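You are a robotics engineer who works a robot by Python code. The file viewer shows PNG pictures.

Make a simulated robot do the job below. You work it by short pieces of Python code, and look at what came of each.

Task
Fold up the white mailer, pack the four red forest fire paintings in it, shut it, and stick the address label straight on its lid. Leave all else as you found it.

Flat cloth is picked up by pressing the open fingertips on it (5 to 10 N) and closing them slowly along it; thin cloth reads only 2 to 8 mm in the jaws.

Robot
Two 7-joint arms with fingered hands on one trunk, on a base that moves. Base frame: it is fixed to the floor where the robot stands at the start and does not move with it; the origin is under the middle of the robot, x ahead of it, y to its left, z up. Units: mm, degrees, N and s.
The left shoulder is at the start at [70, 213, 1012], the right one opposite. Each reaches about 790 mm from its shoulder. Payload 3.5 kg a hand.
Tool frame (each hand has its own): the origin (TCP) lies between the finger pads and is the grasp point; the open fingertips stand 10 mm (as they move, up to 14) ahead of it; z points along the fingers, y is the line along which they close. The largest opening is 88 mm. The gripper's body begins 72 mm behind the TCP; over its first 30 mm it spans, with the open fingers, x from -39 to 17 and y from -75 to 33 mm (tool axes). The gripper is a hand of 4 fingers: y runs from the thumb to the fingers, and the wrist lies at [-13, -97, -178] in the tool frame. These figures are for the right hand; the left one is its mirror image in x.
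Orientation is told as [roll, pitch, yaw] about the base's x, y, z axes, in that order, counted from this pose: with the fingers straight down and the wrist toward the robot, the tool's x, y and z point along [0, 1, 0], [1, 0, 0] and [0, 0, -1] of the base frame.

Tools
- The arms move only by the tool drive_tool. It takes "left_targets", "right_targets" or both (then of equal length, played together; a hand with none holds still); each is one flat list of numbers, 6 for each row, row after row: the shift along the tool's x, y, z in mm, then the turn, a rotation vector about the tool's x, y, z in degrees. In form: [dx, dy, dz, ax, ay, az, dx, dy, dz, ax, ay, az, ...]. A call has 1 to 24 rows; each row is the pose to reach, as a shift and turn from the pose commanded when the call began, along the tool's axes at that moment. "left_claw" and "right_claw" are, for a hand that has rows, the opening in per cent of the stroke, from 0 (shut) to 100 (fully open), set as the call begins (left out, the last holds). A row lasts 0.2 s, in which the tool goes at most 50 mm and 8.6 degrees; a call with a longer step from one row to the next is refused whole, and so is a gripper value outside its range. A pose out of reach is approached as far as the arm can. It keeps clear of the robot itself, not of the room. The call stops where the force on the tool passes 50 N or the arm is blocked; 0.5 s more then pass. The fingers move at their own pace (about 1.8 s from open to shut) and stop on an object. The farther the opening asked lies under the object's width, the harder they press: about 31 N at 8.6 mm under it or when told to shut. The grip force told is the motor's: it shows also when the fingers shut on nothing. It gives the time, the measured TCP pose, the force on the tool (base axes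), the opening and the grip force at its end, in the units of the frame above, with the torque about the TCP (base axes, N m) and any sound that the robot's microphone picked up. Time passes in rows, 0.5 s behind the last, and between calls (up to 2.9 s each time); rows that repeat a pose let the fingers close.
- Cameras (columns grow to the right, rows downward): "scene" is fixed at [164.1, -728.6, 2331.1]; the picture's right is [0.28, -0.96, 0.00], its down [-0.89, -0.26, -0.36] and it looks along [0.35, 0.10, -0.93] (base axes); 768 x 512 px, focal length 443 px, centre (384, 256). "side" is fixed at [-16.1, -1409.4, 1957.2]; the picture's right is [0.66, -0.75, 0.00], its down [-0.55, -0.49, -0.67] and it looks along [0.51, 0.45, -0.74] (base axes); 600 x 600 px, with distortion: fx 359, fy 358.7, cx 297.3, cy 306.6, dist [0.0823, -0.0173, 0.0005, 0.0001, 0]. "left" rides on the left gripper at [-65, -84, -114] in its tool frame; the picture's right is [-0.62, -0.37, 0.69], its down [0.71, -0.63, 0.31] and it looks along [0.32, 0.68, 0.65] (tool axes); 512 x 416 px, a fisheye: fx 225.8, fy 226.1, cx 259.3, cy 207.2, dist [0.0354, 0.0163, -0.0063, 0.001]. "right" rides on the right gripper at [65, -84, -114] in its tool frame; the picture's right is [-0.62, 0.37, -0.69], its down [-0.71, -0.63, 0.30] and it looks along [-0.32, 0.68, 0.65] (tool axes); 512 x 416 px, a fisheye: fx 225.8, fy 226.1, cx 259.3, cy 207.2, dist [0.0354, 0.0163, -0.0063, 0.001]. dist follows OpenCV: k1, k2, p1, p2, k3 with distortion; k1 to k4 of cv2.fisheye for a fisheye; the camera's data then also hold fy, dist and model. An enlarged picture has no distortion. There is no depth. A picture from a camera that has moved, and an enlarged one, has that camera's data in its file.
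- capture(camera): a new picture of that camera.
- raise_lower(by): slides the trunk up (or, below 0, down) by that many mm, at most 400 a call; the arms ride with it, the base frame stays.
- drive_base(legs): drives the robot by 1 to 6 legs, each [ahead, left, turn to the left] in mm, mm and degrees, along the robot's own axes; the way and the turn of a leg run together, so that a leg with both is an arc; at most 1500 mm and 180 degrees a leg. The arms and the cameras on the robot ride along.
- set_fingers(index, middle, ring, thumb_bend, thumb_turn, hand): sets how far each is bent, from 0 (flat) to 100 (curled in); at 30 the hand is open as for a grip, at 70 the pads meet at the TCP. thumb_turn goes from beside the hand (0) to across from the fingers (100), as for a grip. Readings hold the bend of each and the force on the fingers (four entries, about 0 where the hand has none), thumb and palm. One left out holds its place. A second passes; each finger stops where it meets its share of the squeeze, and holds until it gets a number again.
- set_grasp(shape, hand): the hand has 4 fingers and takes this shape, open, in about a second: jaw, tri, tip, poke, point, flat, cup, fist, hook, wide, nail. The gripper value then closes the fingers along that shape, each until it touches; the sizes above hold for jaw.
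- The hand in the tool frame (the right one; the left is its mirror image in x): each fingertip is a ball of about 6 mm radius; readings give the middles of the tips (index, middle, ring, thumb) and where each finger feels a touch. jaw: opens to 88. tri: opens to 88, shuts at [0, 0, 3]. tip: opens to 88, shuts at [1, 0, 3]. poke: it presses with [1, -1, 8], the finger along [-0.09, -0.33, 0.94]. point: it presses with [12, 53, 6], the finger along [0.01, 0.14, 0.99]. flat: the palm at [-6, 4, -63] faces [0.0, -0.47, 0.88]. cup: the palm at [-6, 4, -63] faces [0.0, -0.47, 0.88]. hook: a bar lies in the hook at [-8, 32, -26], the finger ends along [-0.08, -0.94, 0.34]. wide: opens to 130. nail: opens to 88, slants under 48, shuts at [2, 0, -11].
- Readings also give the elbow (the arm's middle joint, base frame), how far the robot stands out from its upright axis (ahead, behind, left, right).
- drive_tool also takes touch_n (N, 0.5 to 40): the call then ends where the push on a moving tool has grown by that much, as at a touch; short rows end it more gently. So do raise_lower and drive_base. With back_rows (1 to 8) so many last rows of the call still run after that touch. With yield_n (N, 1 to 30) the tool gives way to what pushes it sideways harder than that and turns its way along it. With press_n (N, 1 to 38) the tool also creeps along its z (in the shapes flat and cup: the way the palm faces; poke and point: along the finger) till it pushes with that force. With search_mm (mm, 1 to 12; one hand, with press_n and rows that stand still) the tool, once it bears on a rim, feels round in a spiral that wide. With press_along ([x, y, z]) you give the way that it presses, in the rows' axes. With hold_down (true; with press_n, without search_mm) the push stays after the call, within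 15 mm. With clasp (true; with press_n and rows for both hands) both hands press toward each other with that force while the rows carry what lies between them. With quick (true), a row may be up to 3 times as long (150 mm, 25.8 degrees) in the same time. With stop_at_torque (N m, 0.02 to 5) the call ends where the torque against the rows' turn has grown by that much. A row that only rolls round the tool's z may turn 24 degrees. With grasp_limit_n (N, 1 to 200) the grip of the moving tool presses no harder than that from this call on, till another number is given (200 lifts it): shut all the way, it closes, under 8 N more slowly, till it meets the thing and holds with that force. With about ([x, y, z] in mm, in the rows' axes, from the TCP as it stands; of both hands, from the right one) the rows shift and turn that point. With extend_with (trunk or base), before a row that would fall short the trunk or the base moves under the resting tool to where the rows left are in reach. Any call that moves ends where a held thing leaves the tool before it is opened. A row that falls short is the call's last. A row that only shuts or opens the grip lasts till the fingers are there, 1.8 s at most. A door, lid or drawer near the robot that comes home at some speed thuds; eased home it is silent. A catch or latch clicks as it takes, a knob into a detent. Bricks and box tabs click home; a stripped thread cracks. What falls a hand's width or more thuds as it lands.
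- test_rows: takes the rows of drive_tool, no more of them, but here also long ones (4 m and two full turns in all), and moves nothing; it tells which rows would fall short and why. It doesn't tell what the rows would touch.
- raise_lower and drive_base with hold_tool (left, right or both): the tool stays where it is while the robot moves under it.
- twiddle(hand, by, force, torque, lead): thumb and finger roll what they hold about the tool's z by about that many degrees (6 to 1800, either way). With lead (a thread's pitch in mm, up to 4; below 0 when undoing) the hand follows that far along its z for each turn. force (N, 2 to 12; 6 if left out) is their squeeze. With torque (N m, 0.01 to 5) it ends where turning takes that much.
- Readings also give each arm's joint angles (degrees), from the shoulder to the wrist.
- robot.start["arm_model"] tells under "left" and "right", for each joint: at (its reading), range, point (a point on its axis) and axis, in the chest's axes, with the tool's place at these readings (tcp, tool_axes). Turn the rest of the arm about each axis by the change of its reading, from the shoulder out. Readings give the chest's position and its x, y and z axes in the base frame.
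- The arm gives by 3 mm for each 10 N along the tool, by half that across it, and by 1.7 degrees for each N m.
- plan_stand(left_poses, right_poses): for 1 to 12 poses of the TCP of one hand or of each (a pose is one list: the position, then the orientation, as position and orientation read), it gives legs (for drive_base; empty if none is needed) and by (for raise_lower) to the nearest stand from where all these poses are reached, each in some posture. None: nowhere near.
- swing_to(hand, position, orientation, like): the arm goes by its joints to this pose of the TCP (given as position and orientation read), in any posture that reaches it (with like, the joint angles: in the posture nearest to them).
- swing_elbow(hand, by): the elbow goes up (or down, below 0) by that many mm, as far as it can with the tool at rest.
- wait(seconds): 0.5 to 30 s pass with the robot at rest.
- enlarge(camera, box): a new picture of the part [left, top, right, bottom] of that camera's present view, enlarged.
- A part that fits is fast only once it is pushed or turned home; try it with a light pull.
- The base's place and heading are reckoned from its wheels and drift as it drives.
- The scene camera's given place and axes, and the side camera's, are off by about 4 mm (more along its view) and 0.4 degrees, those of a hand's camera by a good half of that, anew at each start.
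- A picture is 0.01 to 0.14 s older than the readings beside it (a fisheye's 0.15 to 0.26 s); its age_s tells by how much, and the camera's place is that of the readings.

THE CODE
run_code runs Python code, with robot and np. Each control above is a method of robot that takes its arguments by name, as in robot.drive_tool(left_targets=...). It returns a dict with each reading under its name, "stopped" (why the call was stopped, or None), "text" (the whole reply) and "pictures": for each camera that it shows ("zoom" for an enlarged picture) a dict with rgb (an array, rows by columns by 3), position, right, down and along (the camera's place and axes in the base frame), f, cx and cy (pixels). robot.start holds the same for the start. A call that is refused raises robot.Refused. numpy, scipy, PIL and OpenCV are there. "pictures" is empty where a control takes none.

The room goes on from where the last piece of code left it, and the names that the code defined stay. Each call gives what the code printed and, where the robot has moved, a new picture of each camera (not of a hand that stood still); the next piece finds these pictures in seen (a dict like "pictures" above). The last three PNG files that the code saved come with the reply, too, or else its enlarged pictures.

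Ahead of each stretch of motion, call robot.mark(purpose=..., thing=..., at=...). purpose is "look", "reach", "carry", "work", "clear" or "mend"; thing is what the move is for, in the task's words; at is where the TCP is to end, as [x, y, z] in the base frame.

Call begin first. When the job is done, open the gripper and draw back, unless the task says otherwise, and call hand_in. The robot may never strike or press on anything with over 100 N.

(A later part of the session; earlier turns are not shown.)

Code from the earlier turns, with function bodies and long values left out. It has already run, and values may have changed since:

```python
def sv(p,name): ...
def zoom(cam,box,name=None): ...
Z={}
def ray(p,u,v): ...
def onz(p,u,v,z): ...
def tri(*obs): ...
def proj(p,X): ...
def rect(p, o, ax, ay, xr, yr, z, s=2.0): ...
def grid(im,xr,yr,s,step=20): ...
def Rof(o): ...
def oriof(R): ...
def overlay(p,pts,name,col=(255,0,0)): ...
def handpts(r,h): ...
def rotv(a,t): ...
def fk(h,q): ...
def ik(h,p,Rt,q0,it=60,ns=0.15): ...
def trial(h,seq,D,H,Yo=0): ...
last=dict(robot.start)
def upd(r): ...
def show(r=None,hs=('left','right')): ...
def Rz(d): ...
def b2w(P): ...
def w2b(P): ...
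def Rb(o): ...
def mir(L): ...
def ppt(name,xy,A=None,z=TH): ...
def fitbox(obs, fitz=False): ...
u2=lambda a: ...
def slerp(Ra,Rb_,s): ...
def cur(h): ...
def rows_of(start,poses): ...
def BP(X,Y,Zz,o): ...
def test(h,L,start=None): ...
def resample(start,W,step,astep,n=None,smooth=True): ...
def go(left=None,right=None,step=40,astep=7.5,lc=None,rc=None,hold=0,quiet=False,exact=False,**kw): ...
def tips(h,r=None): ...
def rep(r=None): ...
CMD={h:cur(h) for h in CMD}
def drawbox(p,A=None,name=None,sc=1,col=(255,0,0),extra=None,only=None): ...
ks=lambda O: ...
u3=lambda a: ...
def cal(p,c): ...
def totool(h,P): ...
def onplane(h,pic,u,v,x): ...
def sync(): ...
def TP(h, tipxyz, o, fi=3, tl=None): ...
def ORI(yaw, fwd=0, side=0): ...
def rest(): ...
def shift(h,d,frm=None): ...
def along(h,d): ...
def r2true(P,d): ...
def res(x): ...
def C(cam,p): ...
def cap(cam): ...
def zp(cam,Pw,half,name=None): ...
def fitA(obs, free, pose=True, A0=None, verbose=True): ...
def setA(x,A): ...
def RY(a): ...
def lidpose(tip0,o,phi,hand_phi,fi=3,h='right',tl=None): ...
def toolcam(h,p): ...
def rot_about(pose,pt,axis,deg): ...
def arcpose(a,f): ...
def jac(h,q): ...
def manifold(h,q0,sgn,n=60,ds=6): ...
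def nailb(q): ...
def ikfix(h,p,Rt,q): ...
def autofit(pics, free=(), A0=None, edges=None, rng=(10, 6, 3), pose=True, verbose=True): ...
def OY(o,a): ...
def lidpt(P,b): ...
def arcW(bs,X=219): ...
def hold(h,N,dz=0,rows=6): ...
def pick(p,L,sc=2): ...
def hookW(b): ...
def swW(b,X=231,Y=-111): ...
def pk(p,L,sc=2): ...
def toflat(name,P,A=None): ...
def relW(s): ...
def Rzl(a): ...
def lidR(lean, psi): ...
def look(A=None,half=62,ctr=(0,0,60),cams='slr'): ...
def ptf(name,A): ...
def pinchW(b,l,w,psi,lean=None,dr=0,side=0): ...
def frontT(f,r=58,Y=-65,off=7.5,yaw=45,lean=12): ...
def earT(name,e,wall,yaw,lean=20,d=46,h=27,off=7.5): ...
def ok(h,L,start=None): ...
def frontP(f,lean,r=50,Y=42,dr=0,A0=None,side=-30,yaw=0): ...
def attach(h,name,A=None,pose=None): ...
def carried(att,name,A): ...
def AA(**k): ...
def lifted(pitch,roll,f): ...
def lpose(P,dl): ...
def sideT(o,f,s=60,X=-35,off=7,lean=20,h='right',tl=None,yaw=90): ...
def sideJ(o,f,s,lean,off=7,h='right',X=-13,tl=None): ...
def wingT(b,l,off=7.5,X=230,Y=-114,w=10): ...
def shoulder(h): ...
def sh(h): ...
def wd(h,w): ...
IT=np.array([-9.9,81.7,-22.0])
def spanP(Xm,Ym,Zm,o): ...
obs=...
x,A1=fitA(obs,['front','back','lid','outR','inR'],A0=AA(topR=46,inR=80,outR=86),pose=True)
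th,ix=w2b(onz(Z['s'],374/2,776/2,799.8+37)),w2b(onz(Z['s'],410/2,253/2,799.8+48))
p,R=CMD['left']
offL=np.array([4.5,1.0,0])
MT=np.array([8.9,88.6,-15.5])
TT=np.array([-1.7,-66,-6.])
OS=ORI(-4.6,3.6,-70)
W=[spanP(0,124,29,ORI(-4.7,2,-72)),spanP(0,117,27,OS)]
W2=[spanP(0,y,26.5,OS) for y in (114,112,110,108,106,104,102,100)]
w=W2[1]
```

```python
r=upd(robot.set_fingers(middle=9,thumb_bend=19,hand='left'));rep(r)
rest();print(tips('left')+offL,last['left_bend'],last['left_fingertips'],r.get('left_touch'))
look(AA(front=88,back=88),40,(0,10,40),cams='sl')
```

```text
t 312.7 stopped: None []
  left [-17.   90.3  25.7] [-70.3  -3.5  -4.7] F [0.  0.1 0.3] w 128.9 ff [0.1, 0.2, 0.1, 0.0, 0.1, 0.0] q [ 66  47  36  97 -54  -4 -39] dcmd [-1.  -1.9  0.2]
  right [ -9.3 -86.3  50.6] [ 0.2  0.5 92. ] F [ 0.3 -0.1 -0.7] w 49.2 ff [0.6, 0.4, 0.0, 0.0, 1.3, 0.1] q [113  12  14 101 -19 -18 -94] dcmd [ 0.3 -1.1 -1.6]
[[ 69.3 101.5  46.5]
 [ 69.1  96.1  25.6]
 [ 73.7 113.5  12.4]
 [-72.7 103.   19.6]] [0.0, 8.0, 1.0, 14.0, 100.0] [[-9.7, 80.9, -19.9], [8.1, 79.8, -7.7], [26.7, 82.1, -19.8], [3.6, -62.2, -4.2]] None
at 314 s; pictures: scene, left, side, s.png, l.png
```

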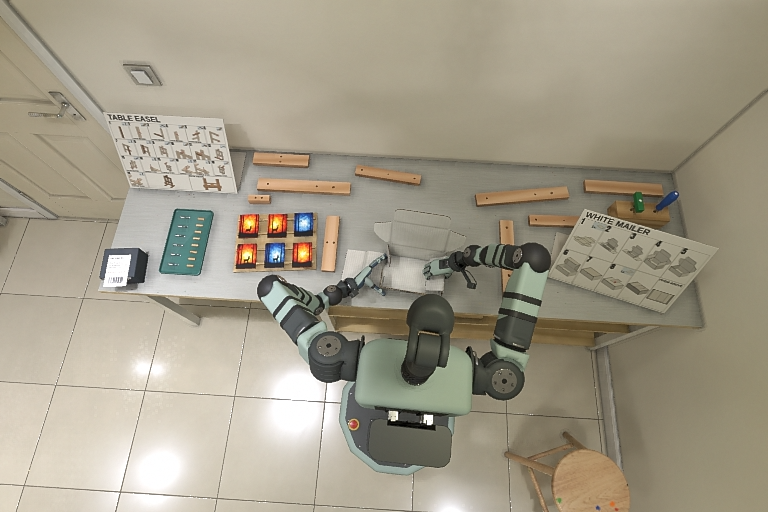

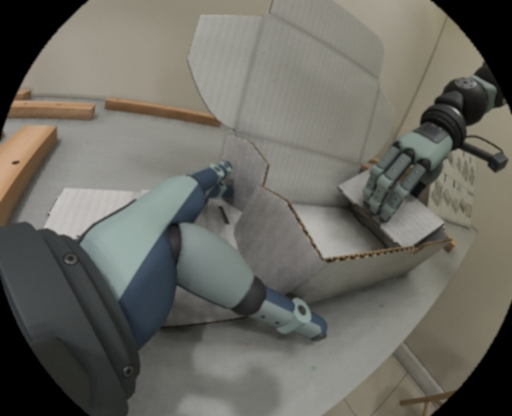

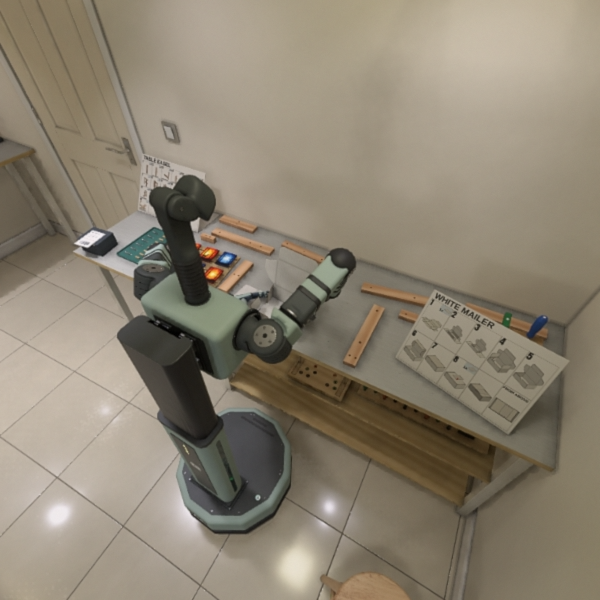

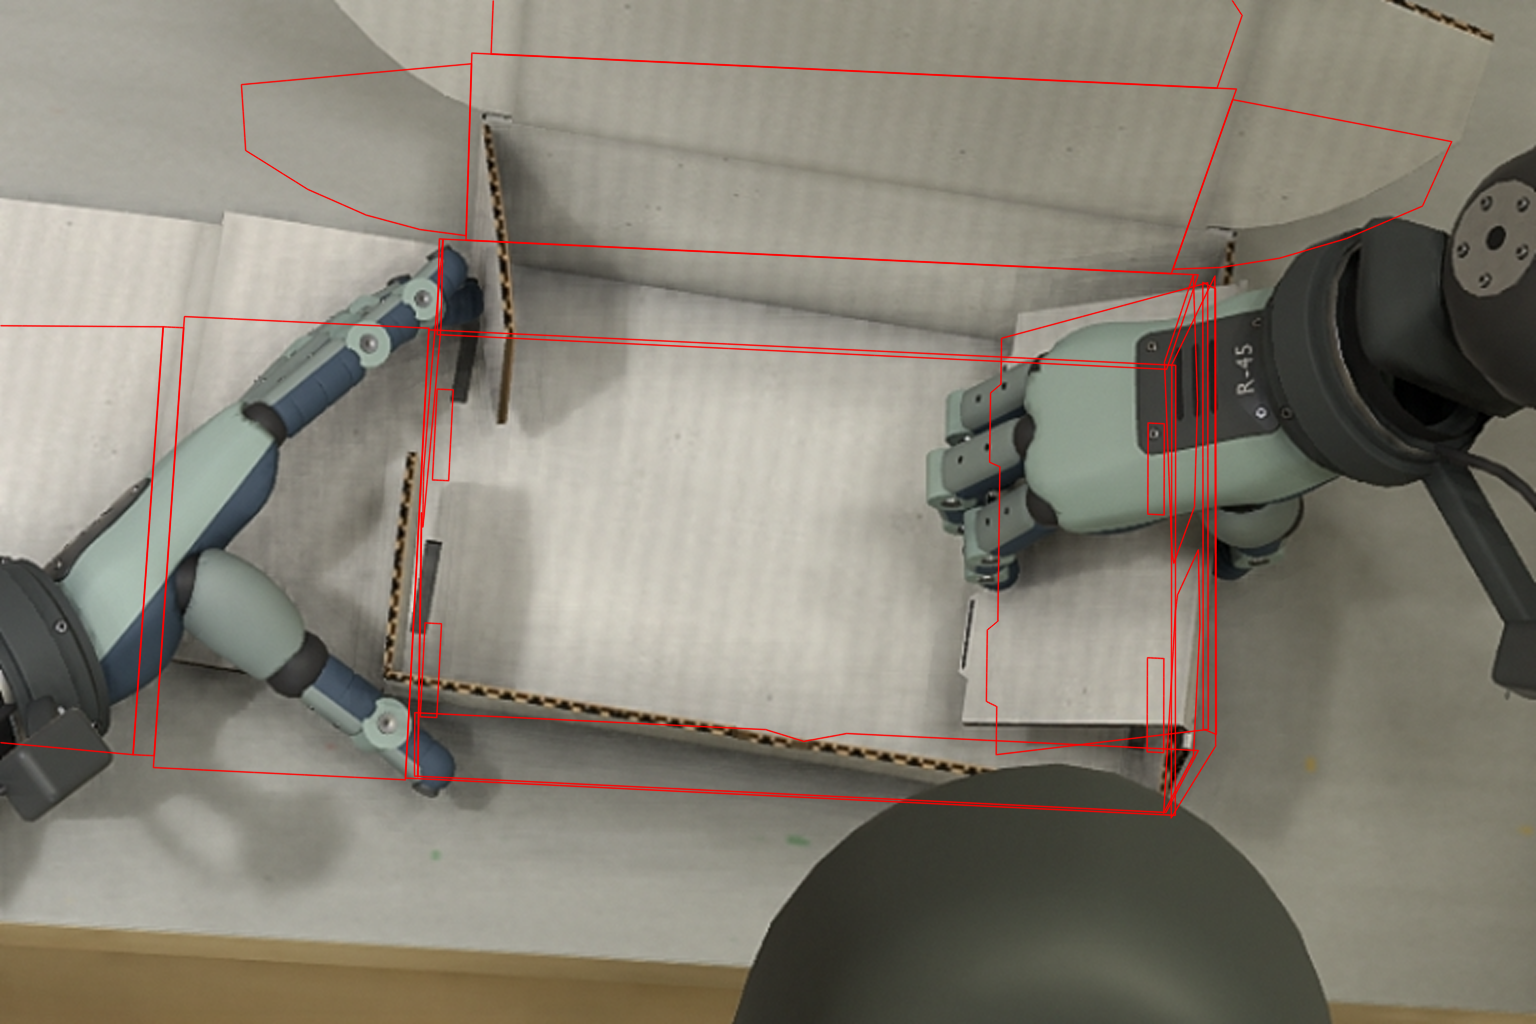

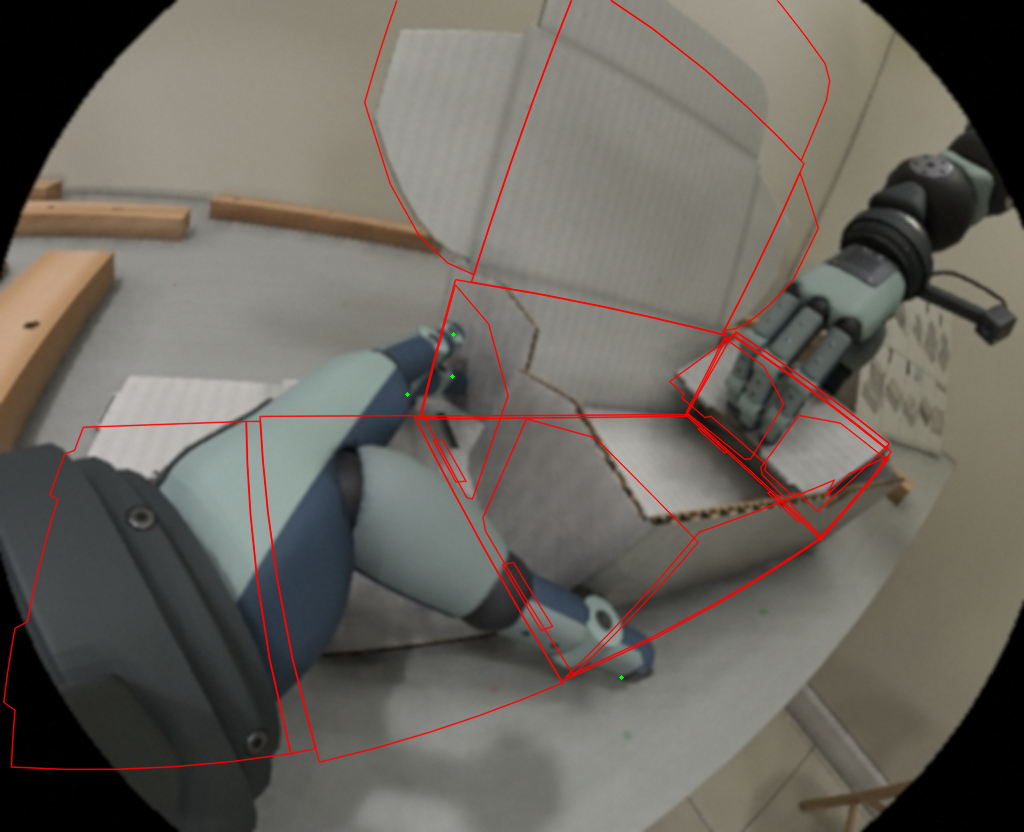

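```python
obs=pk(Z['s'],[(427,587,'bottom',(-35.2,102)),(224,212,'outL',(67.5,177.9)),(485,116,'back',(135.5,105)),(387,676,'front',(-135.5,105)),(779,741,'front',(-125.2,0)),(1234,230,'back',(135.5,-105)),(1493,40,'wingR',(238,-157.2)),(1018,314,'inR',(61.1,-251.4)),(963,723,'inR',(-61.1,-251.4)),(1190,748,'outR',(-67.5,-177.9)),(412,453,'feL',(-117.3,167.6))][:-1])
obs+=pk(Z['l'],[(648,519,'front',(-135.5,105)),(401,30,'wingL',(238,157.2)),(127,377,'inL',(61.1,251.4)),(668,381,'inR',(61.1,-251.4))])
x,A1=fitA(obs,['front','back','lid','outR','inR'],A0=AA(topR=46,inR=80,outR=86),pose=True)
setA(x,A1);rest();print(tips('left'),tips('right'))
look(None,40,(0,10,40),cams='sr')
```

```text
pose [ 702.5 -711.1    6.4] angles {'front': 75.1, 'back': 75.7, 'lid': 1.8, 'outR': 89.2, 'inR': 82.2} 
res [ 0.5  0.4  0.9  1.1  0.6  0.2  0.8  1.1 -0.9  0.2  0.  -0.1  0.3  0.1  0.5  0.7  0.6  1.  -1.7 -1.8 -0.5 -1.2 -3.4 -0.6 -0.2 -2.1  0.2 -4.2]
[[  40.5  107.7   46.3]
 [  40.9  102.4   25.4]
 [  43.5  120.2   12.2]
 [-100.8   93.3   19.5]] [[ -22.4  -54.4   49.3]
 [  -8.1  -52.8   49.4]
 [   5.   -49.9   51.6]
 [  -7.3 -115.8   50.2]]
at 314 s; pictures: s.png, r.png
```

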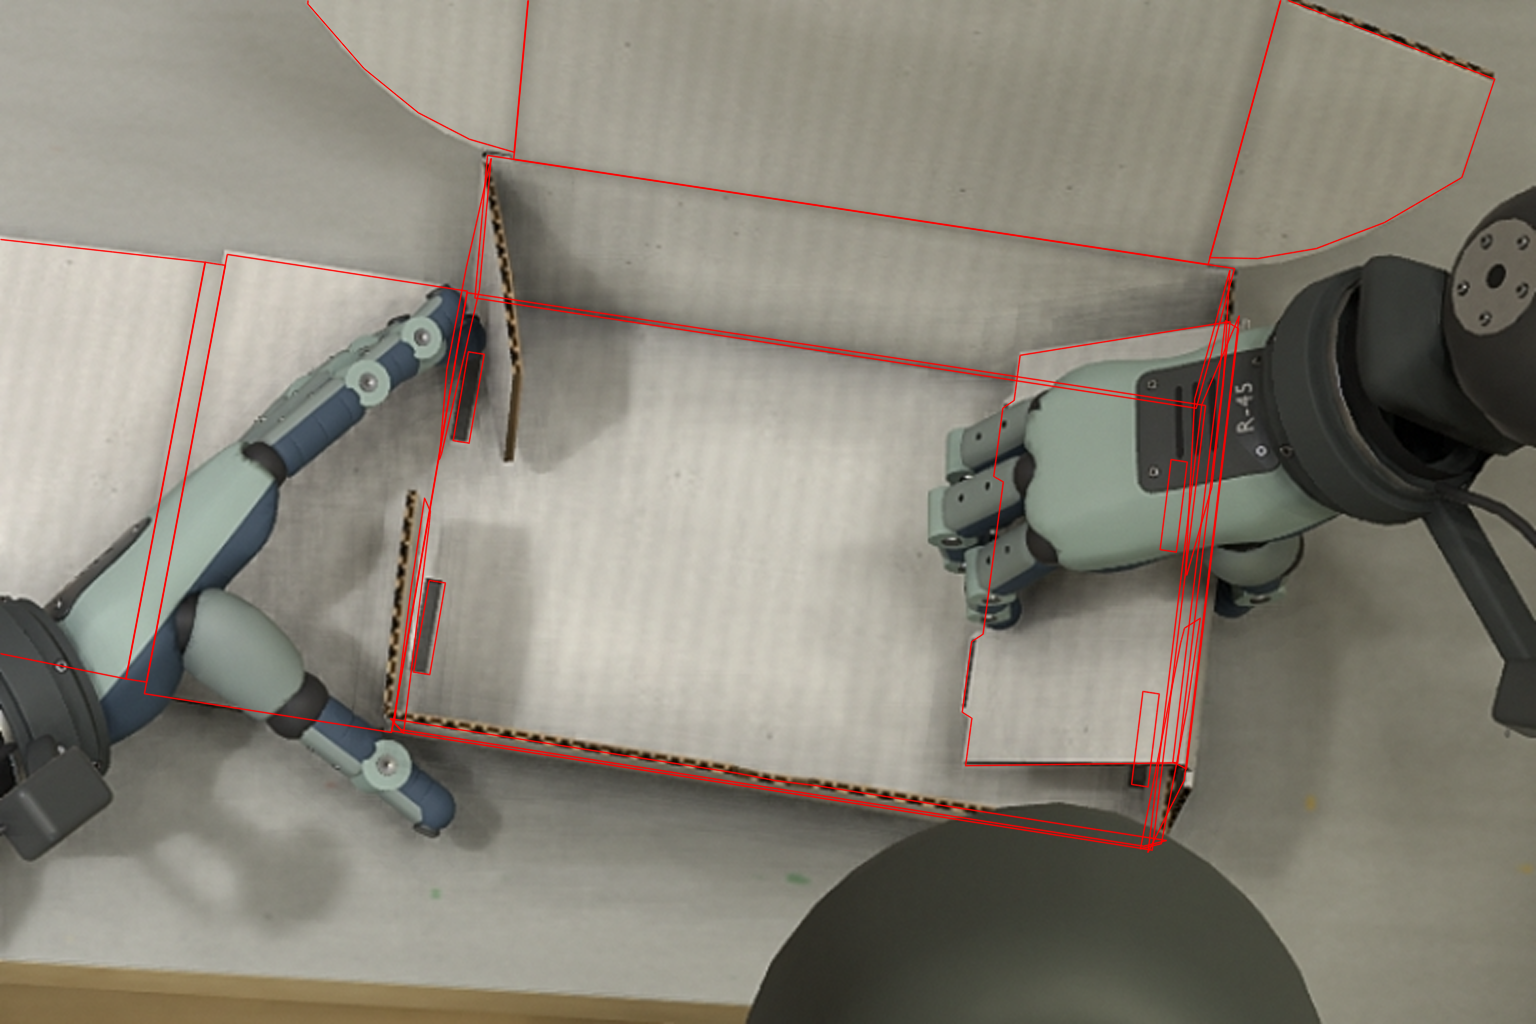

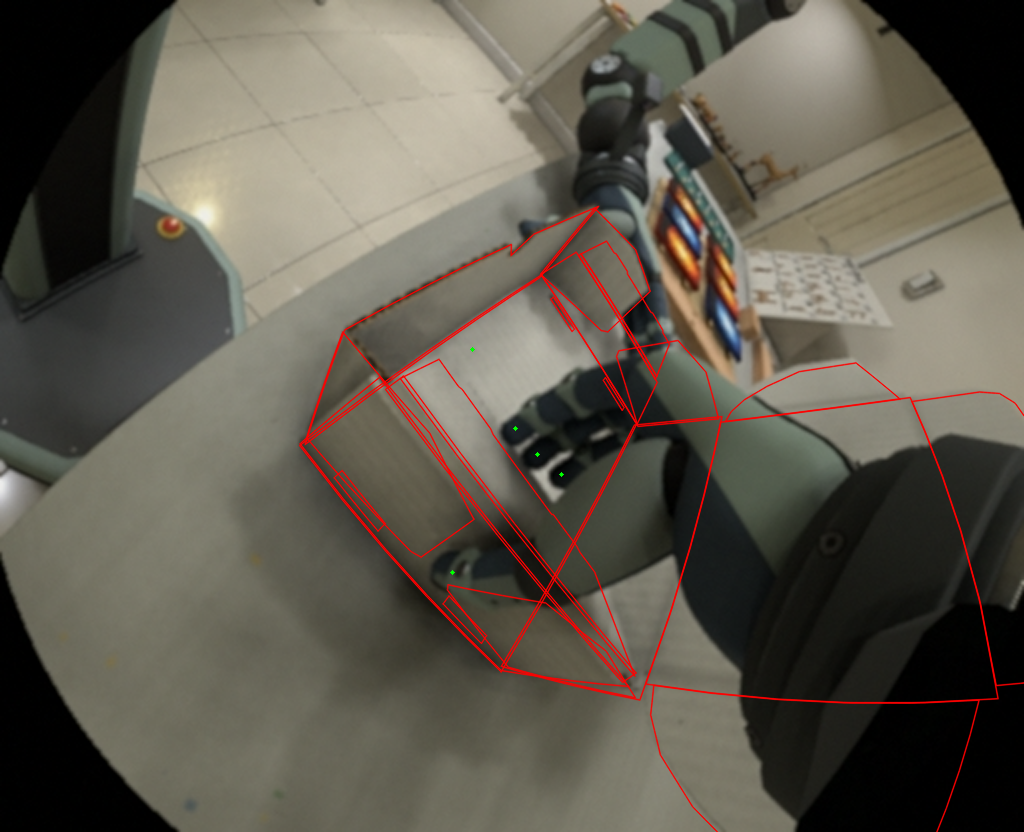

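```python
OS=ORI(5,0,-67)
def offp(X,Y,Zz,o): return BP(X-offL[0],Y-offL[1],Zz,o)
W=[shift('left',[2,22,6]),offp(-22,122,58,ORI(3,2,-68)),offp(-8,126,79,OS)]
assert ok('left',W+[offp(0,103,76,OS),offp(0,103,66,OS)])
robot.mark(purpose='mend',thing='left ears of the mailer (press them down to stand the walls)',at=W[-1][0].tolist())
r=go(left=W,step=22,quiet=True)
r=upd(robot.set_grasp(shape='jaw',hand='left'))
rest();print(tips('left')+offL,last['left_fingertips'],last['left_bend'])
look(None,40,(0,10,40),cams='sl')
```

```text
[[ 41.9 129.3  83.4]
 [ 41.7 132.2  69. ]
 [ 44.3 144.2  58.4]
 [-60.1 122.3  78.5]] [[-5.7, 51.1, 1.4], [8.7, 51.2, 4.3], [23.0, 54.8, -2.3], [-0.4, -51.1, 1.7]] [30.0, 29.0, 26.0, 34.0, 100.0]
at 316 s; pictures: scene, left, side, s.png, l.png
```

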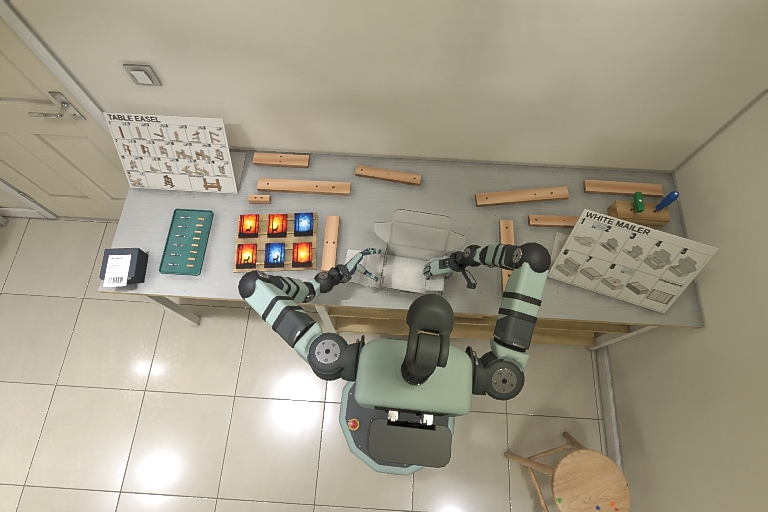

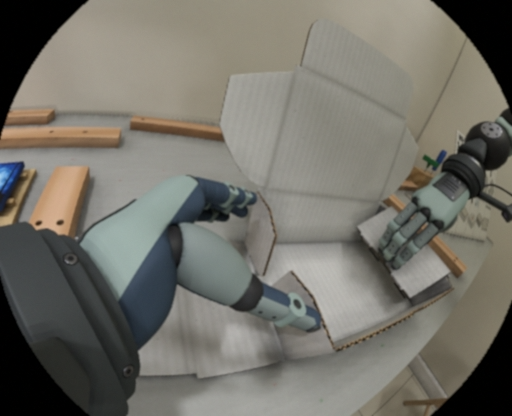

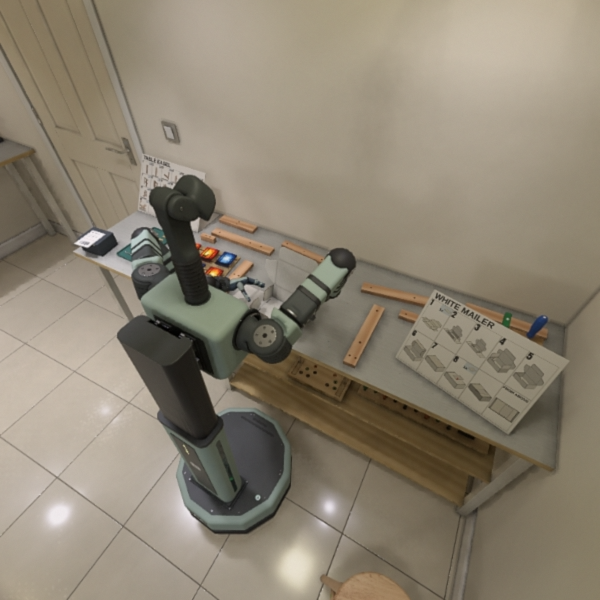

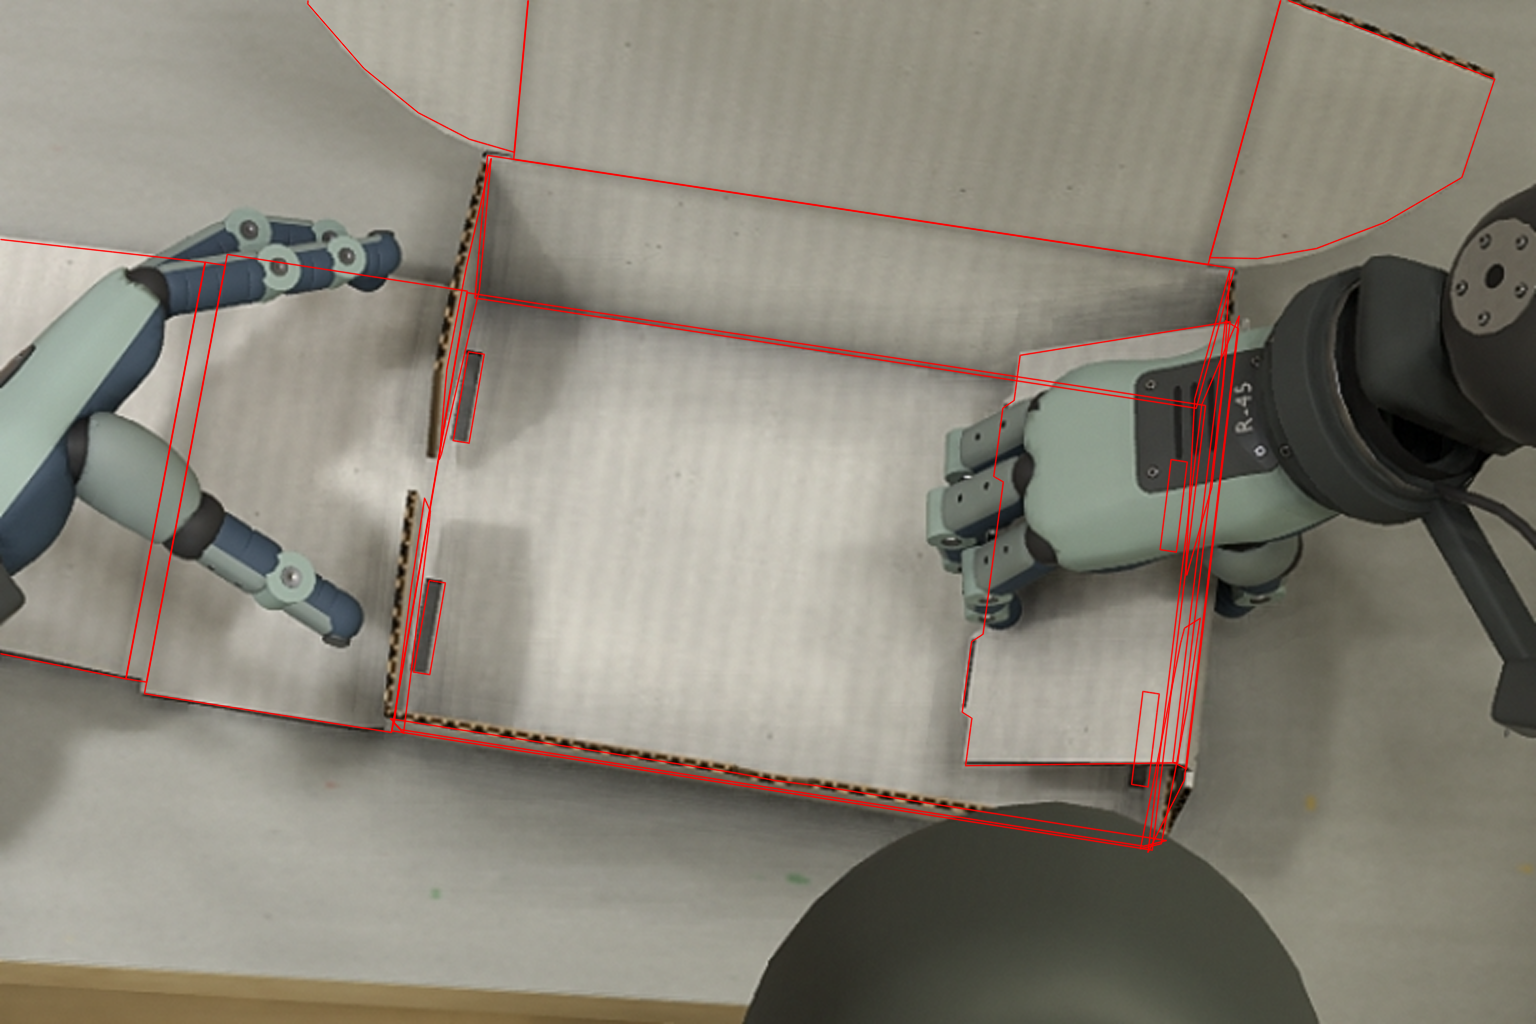

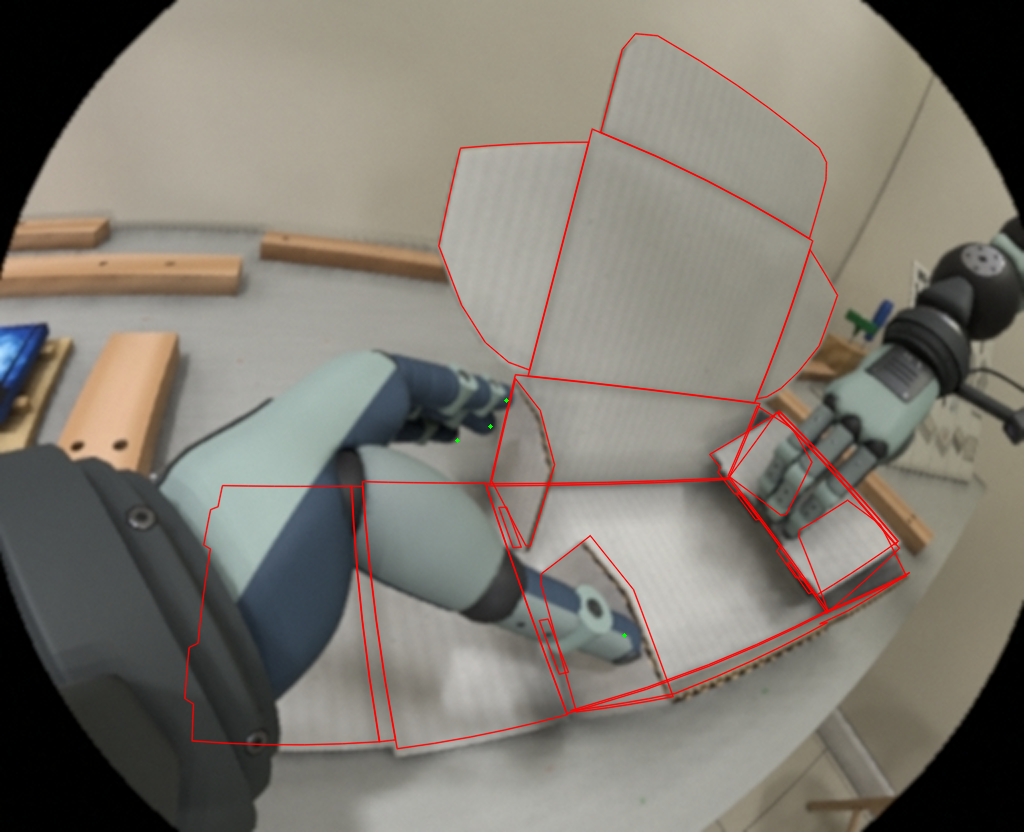

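```python
ix,th=w2b(onz(Z['s'],381/2,254/2,799.8+83)),w2b(onz(Z['s'],341/2,618/2,799.8+78.5));print(ix,th,tips('left')[[0,3]])
print(w2b(onz(Z['s'],456/2,285/2,799.8+71.5)),w2b(onz(Z['s'],398/2,610/2,799.8+71.5)))
offL=np.r_[((ix+th)/2-tips('left')[[0,3]].mean(0))[:2],0];print(offL)
W=[offp(-3,114,79,OS),offp(-0.5,104.5,78,OS)]
w=W[-1];print([w2b(w[0]+w[1]@t)+offL for t in last['left_fingertips']])
assert ok('left',W)
r=go(left=W,step=10,quiet=True)
rest();print(tips('left')+offL)
Z['s']=zp('scene',b2w([0,100,70]),24,'s.png');p2=zoom('left',[200,150,380,380],'l.png')
```

```text
[ 42.5 128.2  83. ] [-61.5 122.   78.5] [[ 37.4 128.3  83.4]
 [-64.6 121.3  78.5]]
[ 41.4 107.1  71.5] [-54.5 107.6  71.5]
[4.1 0.3 0. ]
[array([ 50.7, 105.5,  82.7]), array([ 50.6, 108.4,  68.3]), array([ 53.1, 120.3,  57.7]), array([-51.3,  98.3,  77.7])]
[[ 50.8 104.   80.2]
 [ 51.9 108.1  67.3]
 [ 51.6 115.9  55.8]
 [-49.   96.9  76.8]]
at 317 s; pictures: scene, left, side, s.png, l.png
```

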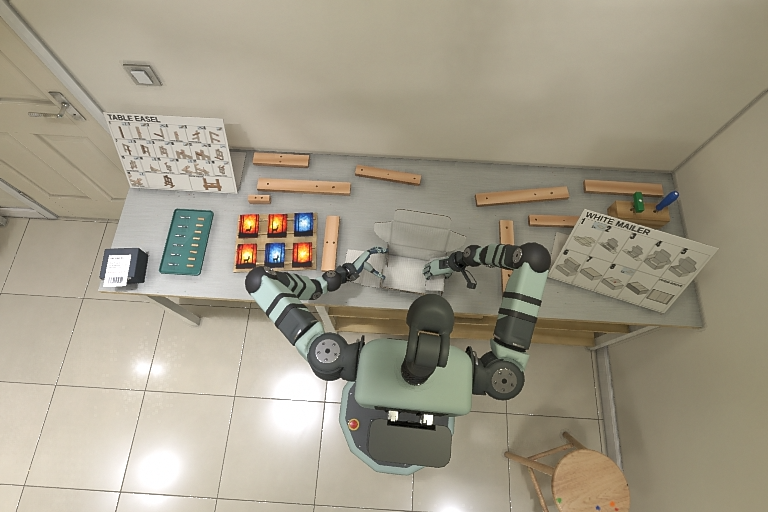

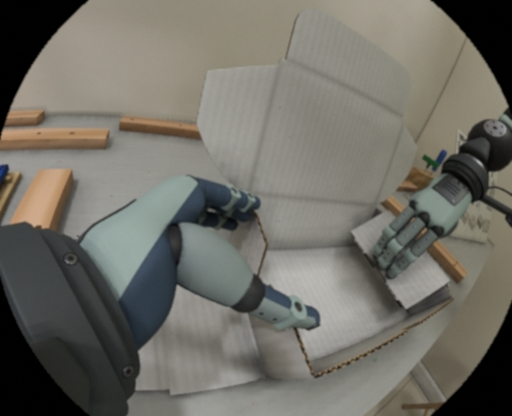

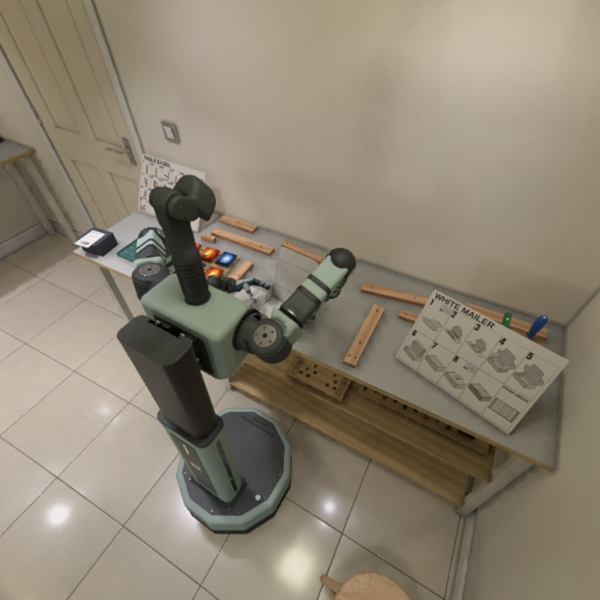

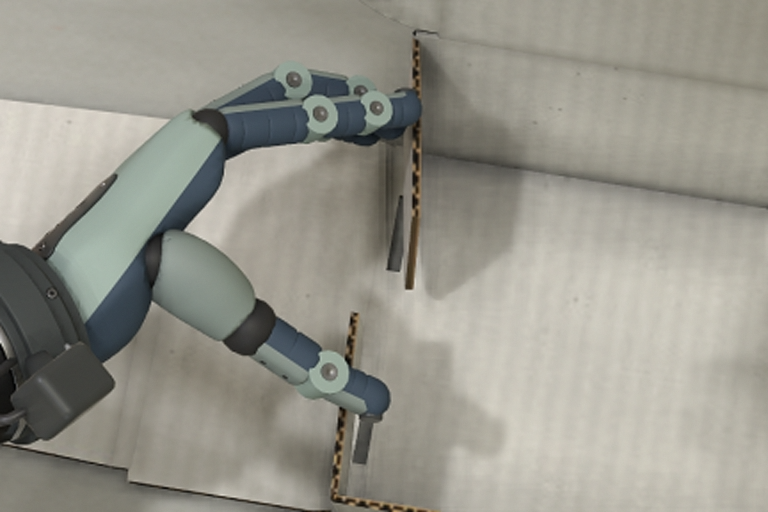

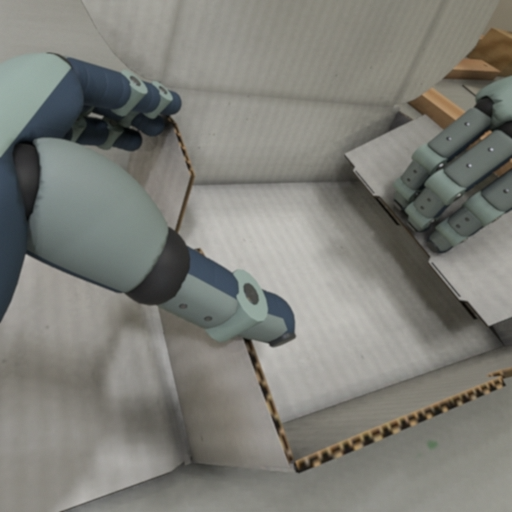

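```python
ft=np.array(last['left_fingertips']);MJ=np.array([8.8,50.5,3.6]);TJ=np.array([-0.2,-50.5,1.5])
OS=ORI(1.5,7.3,-67)
W=[TP('left',np.array([50,105,z])-offL,OS,tl=MJ) for z in (81,78.5)]
print([w2b(W[-1][0]+W[-1][1]@t)+offL for t in ft])
assert ok('left',W)
robot.mark(purpose='work',thing='left ears of the mailer (press them down to stand the walls)',at=W[-1][0].tolist())
r=go(left=W,step=6,astep=4,quiet=True)
r=go(left=[shift('left',[0,0,-1.0*min(k+1,3)]) for k in range(6)],exact=True,press_n=6,hold_down=True,press_along=along('left',[0,0,-1]))
rest();print(tips('left')+offL,r.get('left_touch'))
look(None,40,(0,10,40),cams='sl')
```

```text
[array([ 46.9, 101.5,  91. ]), array([ 49.9, 105.6,  78.4]), array([ 51.6, 113.5,  67. ]), array([-51.9, 100.5,  74.7])]
t 320.1 stopped: None ["left joints allow a turn about the tool's z of: [70.0, -270.0]"]
  left [ -7.9 101.8  79.5] [-67.   -7.6   1.8] F [-0.5 -0.   7.5] w 81.1 ff [0.0, 3.5, 0.0, 0.1, 2.9, 0.0] q [ 79  51  34 104 -49  -2 -40] dcmd [0. 0. 0.]
  right [-12.5 -86.9  50.9] [ 0.2  0.5 98.4] F [0.1 1.5 1.7] w 52.4 ff [0.3, 0.5, 0.1, 0.0, 0.0, 0.0] q [113  12  14 101 -19 -18 -94] dcmd [ 0.  -1.7 -1.4]
[[ 46.3 101.6  87. ]
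 [ 49.7 105.5  75.6]
 [ 51.  113.7  63.1]
 [-49.6 100.2  71.4]] [None, [11.5, 48.5, 5.3], None, [4.2, -47.6, -4.5]]
at 321 s; pictures: scene, left, side, s.png, l.png
```

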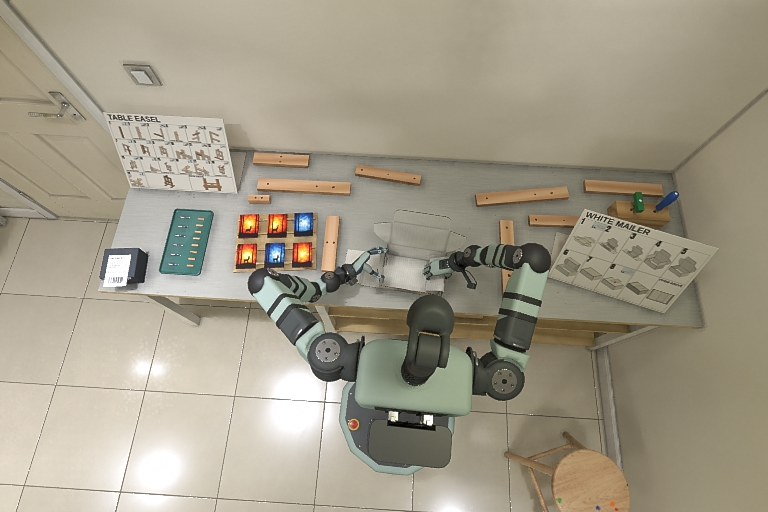

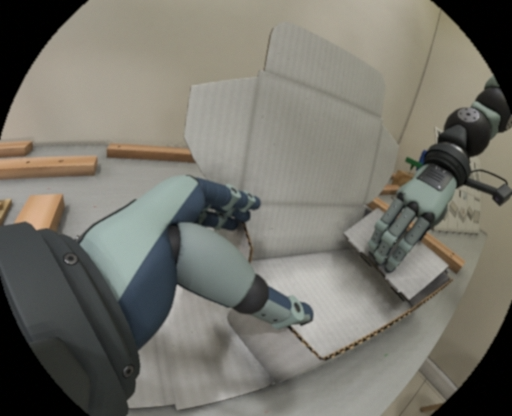

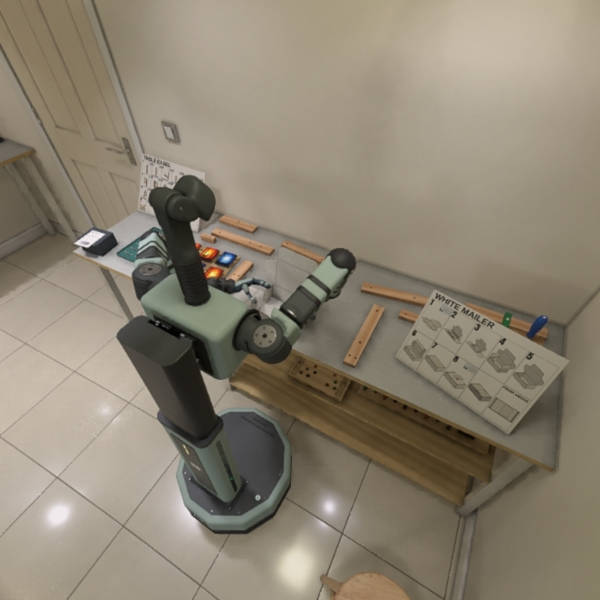

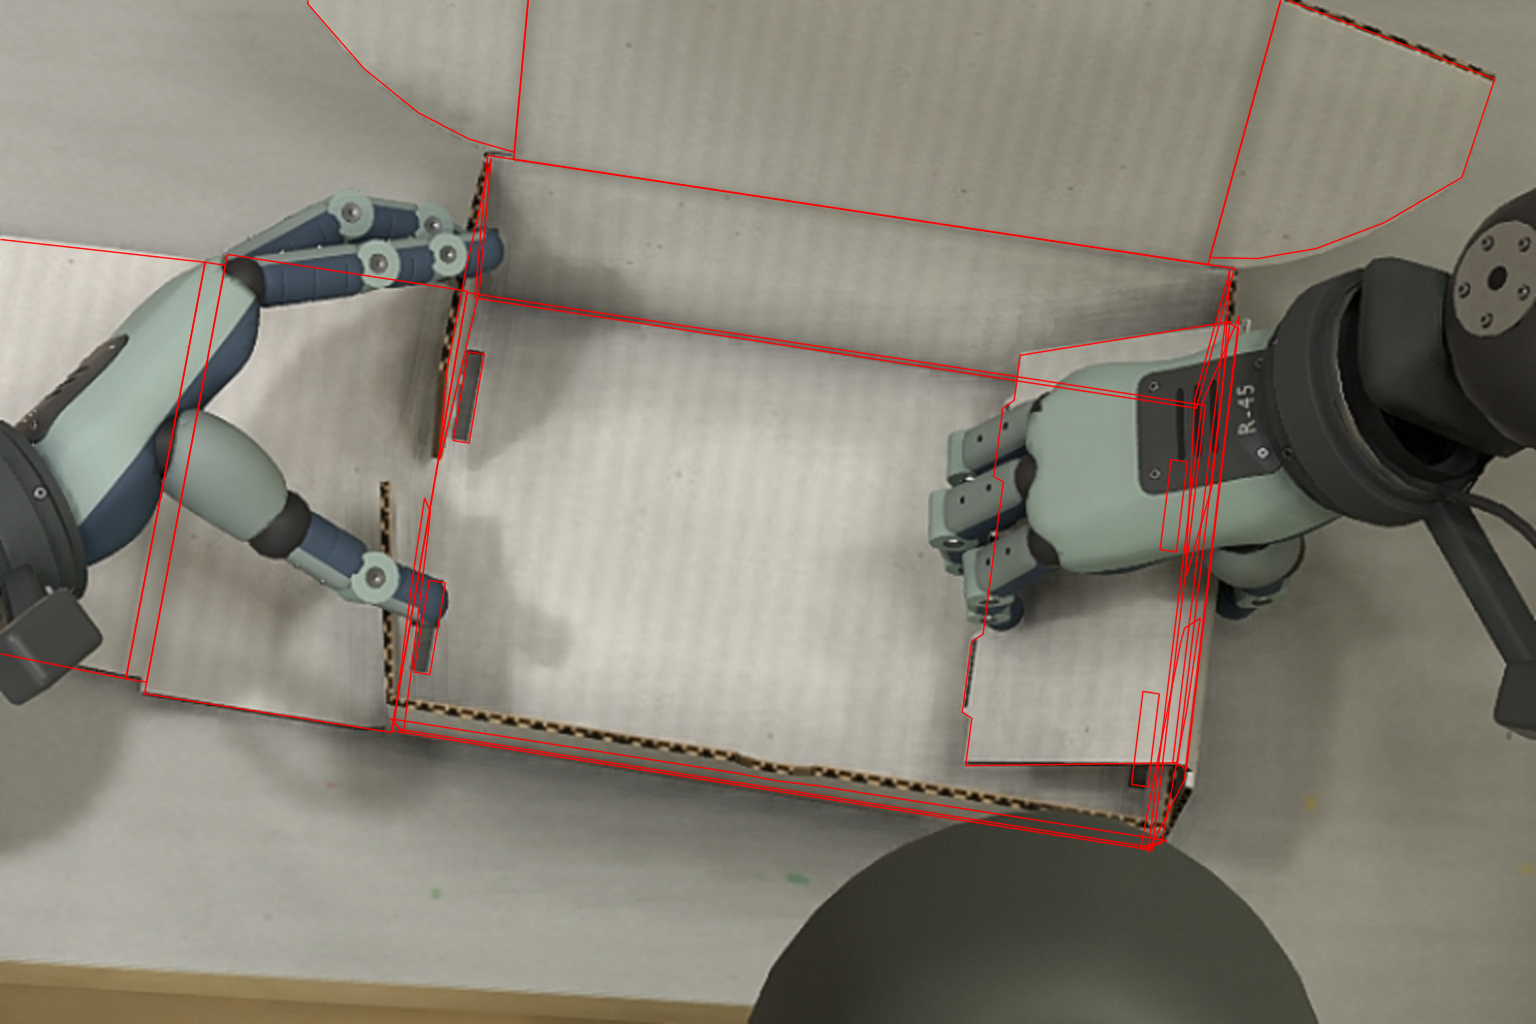

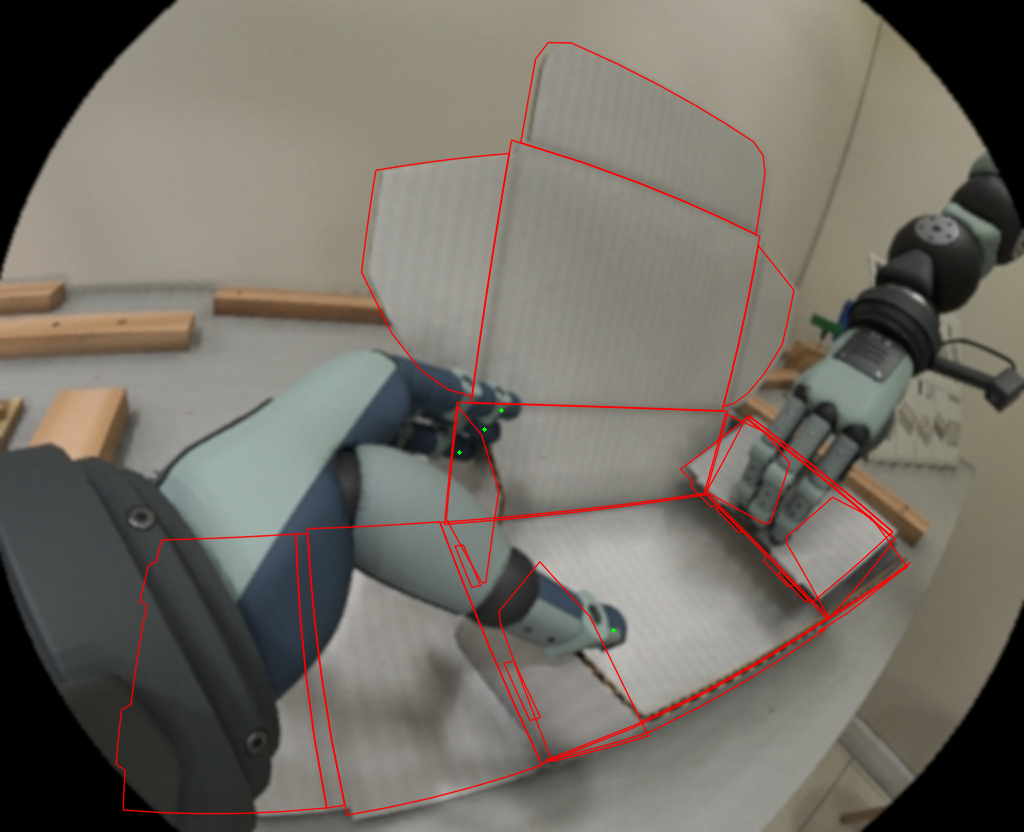

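```python
c=w2b(CMD['left'][0]+CMD['left'][1]@[4,0,0])
W=[shift('left',[-0.3*k,0,-0.9*k],rot_about(CMD['left'],c,[0,-1,0],0.55*k)) for k in (1,2,3)];W+=[W[-1]]*3
r=go(left=W,exact=True,lc=76,press_n=8,hold_down=True,press_along=along('left',[0,0,-1]))
rest();print(tips('left')+offL,r.get('left_touch'),last['left_fingertips'])
look(AA(front=85,back=84),40,(0,10,40),cams='sl')
```

```text
t 324.6 stopped: stopped in row 6 (left hand): the held thing left the tool; the commanded pose is now the measured one ["left joints allow a turn about the tool's z of: [70.0, -280.0]", 'stopped in row 6 (left hand): the held thing left the tool; the commanded pose is now the measured one']
  left [ -9.9 101.9  74.8] [-67.1  -9.6   1.7] F [0.  0.2 2.6] w 66.5 ff [0.0, 2.7, 0.6, 0.0, 0.4, 0.0] q [ 77  50  34 102 -51  -2 -42] dcmd [0. 0. 0.]
  right [-12.3 -87.   51. ] [ 0.2  0.5 98.4] F [ 1.3  0.2 -0.3] w 50.5 ff [0.8, 0.1, 0.0, 0.1, 0.6, 0.0] q [114  12  14 101 -19 -18 -94] dcmd [ 0.5 -1.4 -1.4]
[[ 30.3  97.7  82.7]
 [ 31.1 104.   69.7]
 [ 29.9 113.2  58.2]
 [-50.5 100.6  64.4]] [None, [12.8, 35.9, 5.5], [19.7, 35.0, 5.8], [5.7, -49.0, -24.8]] [[-5.0, 36.9, 4.8], [9.4, 35.7, 4.1], [23.3, 32.8, 0.0], [1.2, -45.7, 1.4]]
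at 325 s; pictures: scene, left, side, s.png, l.png
```

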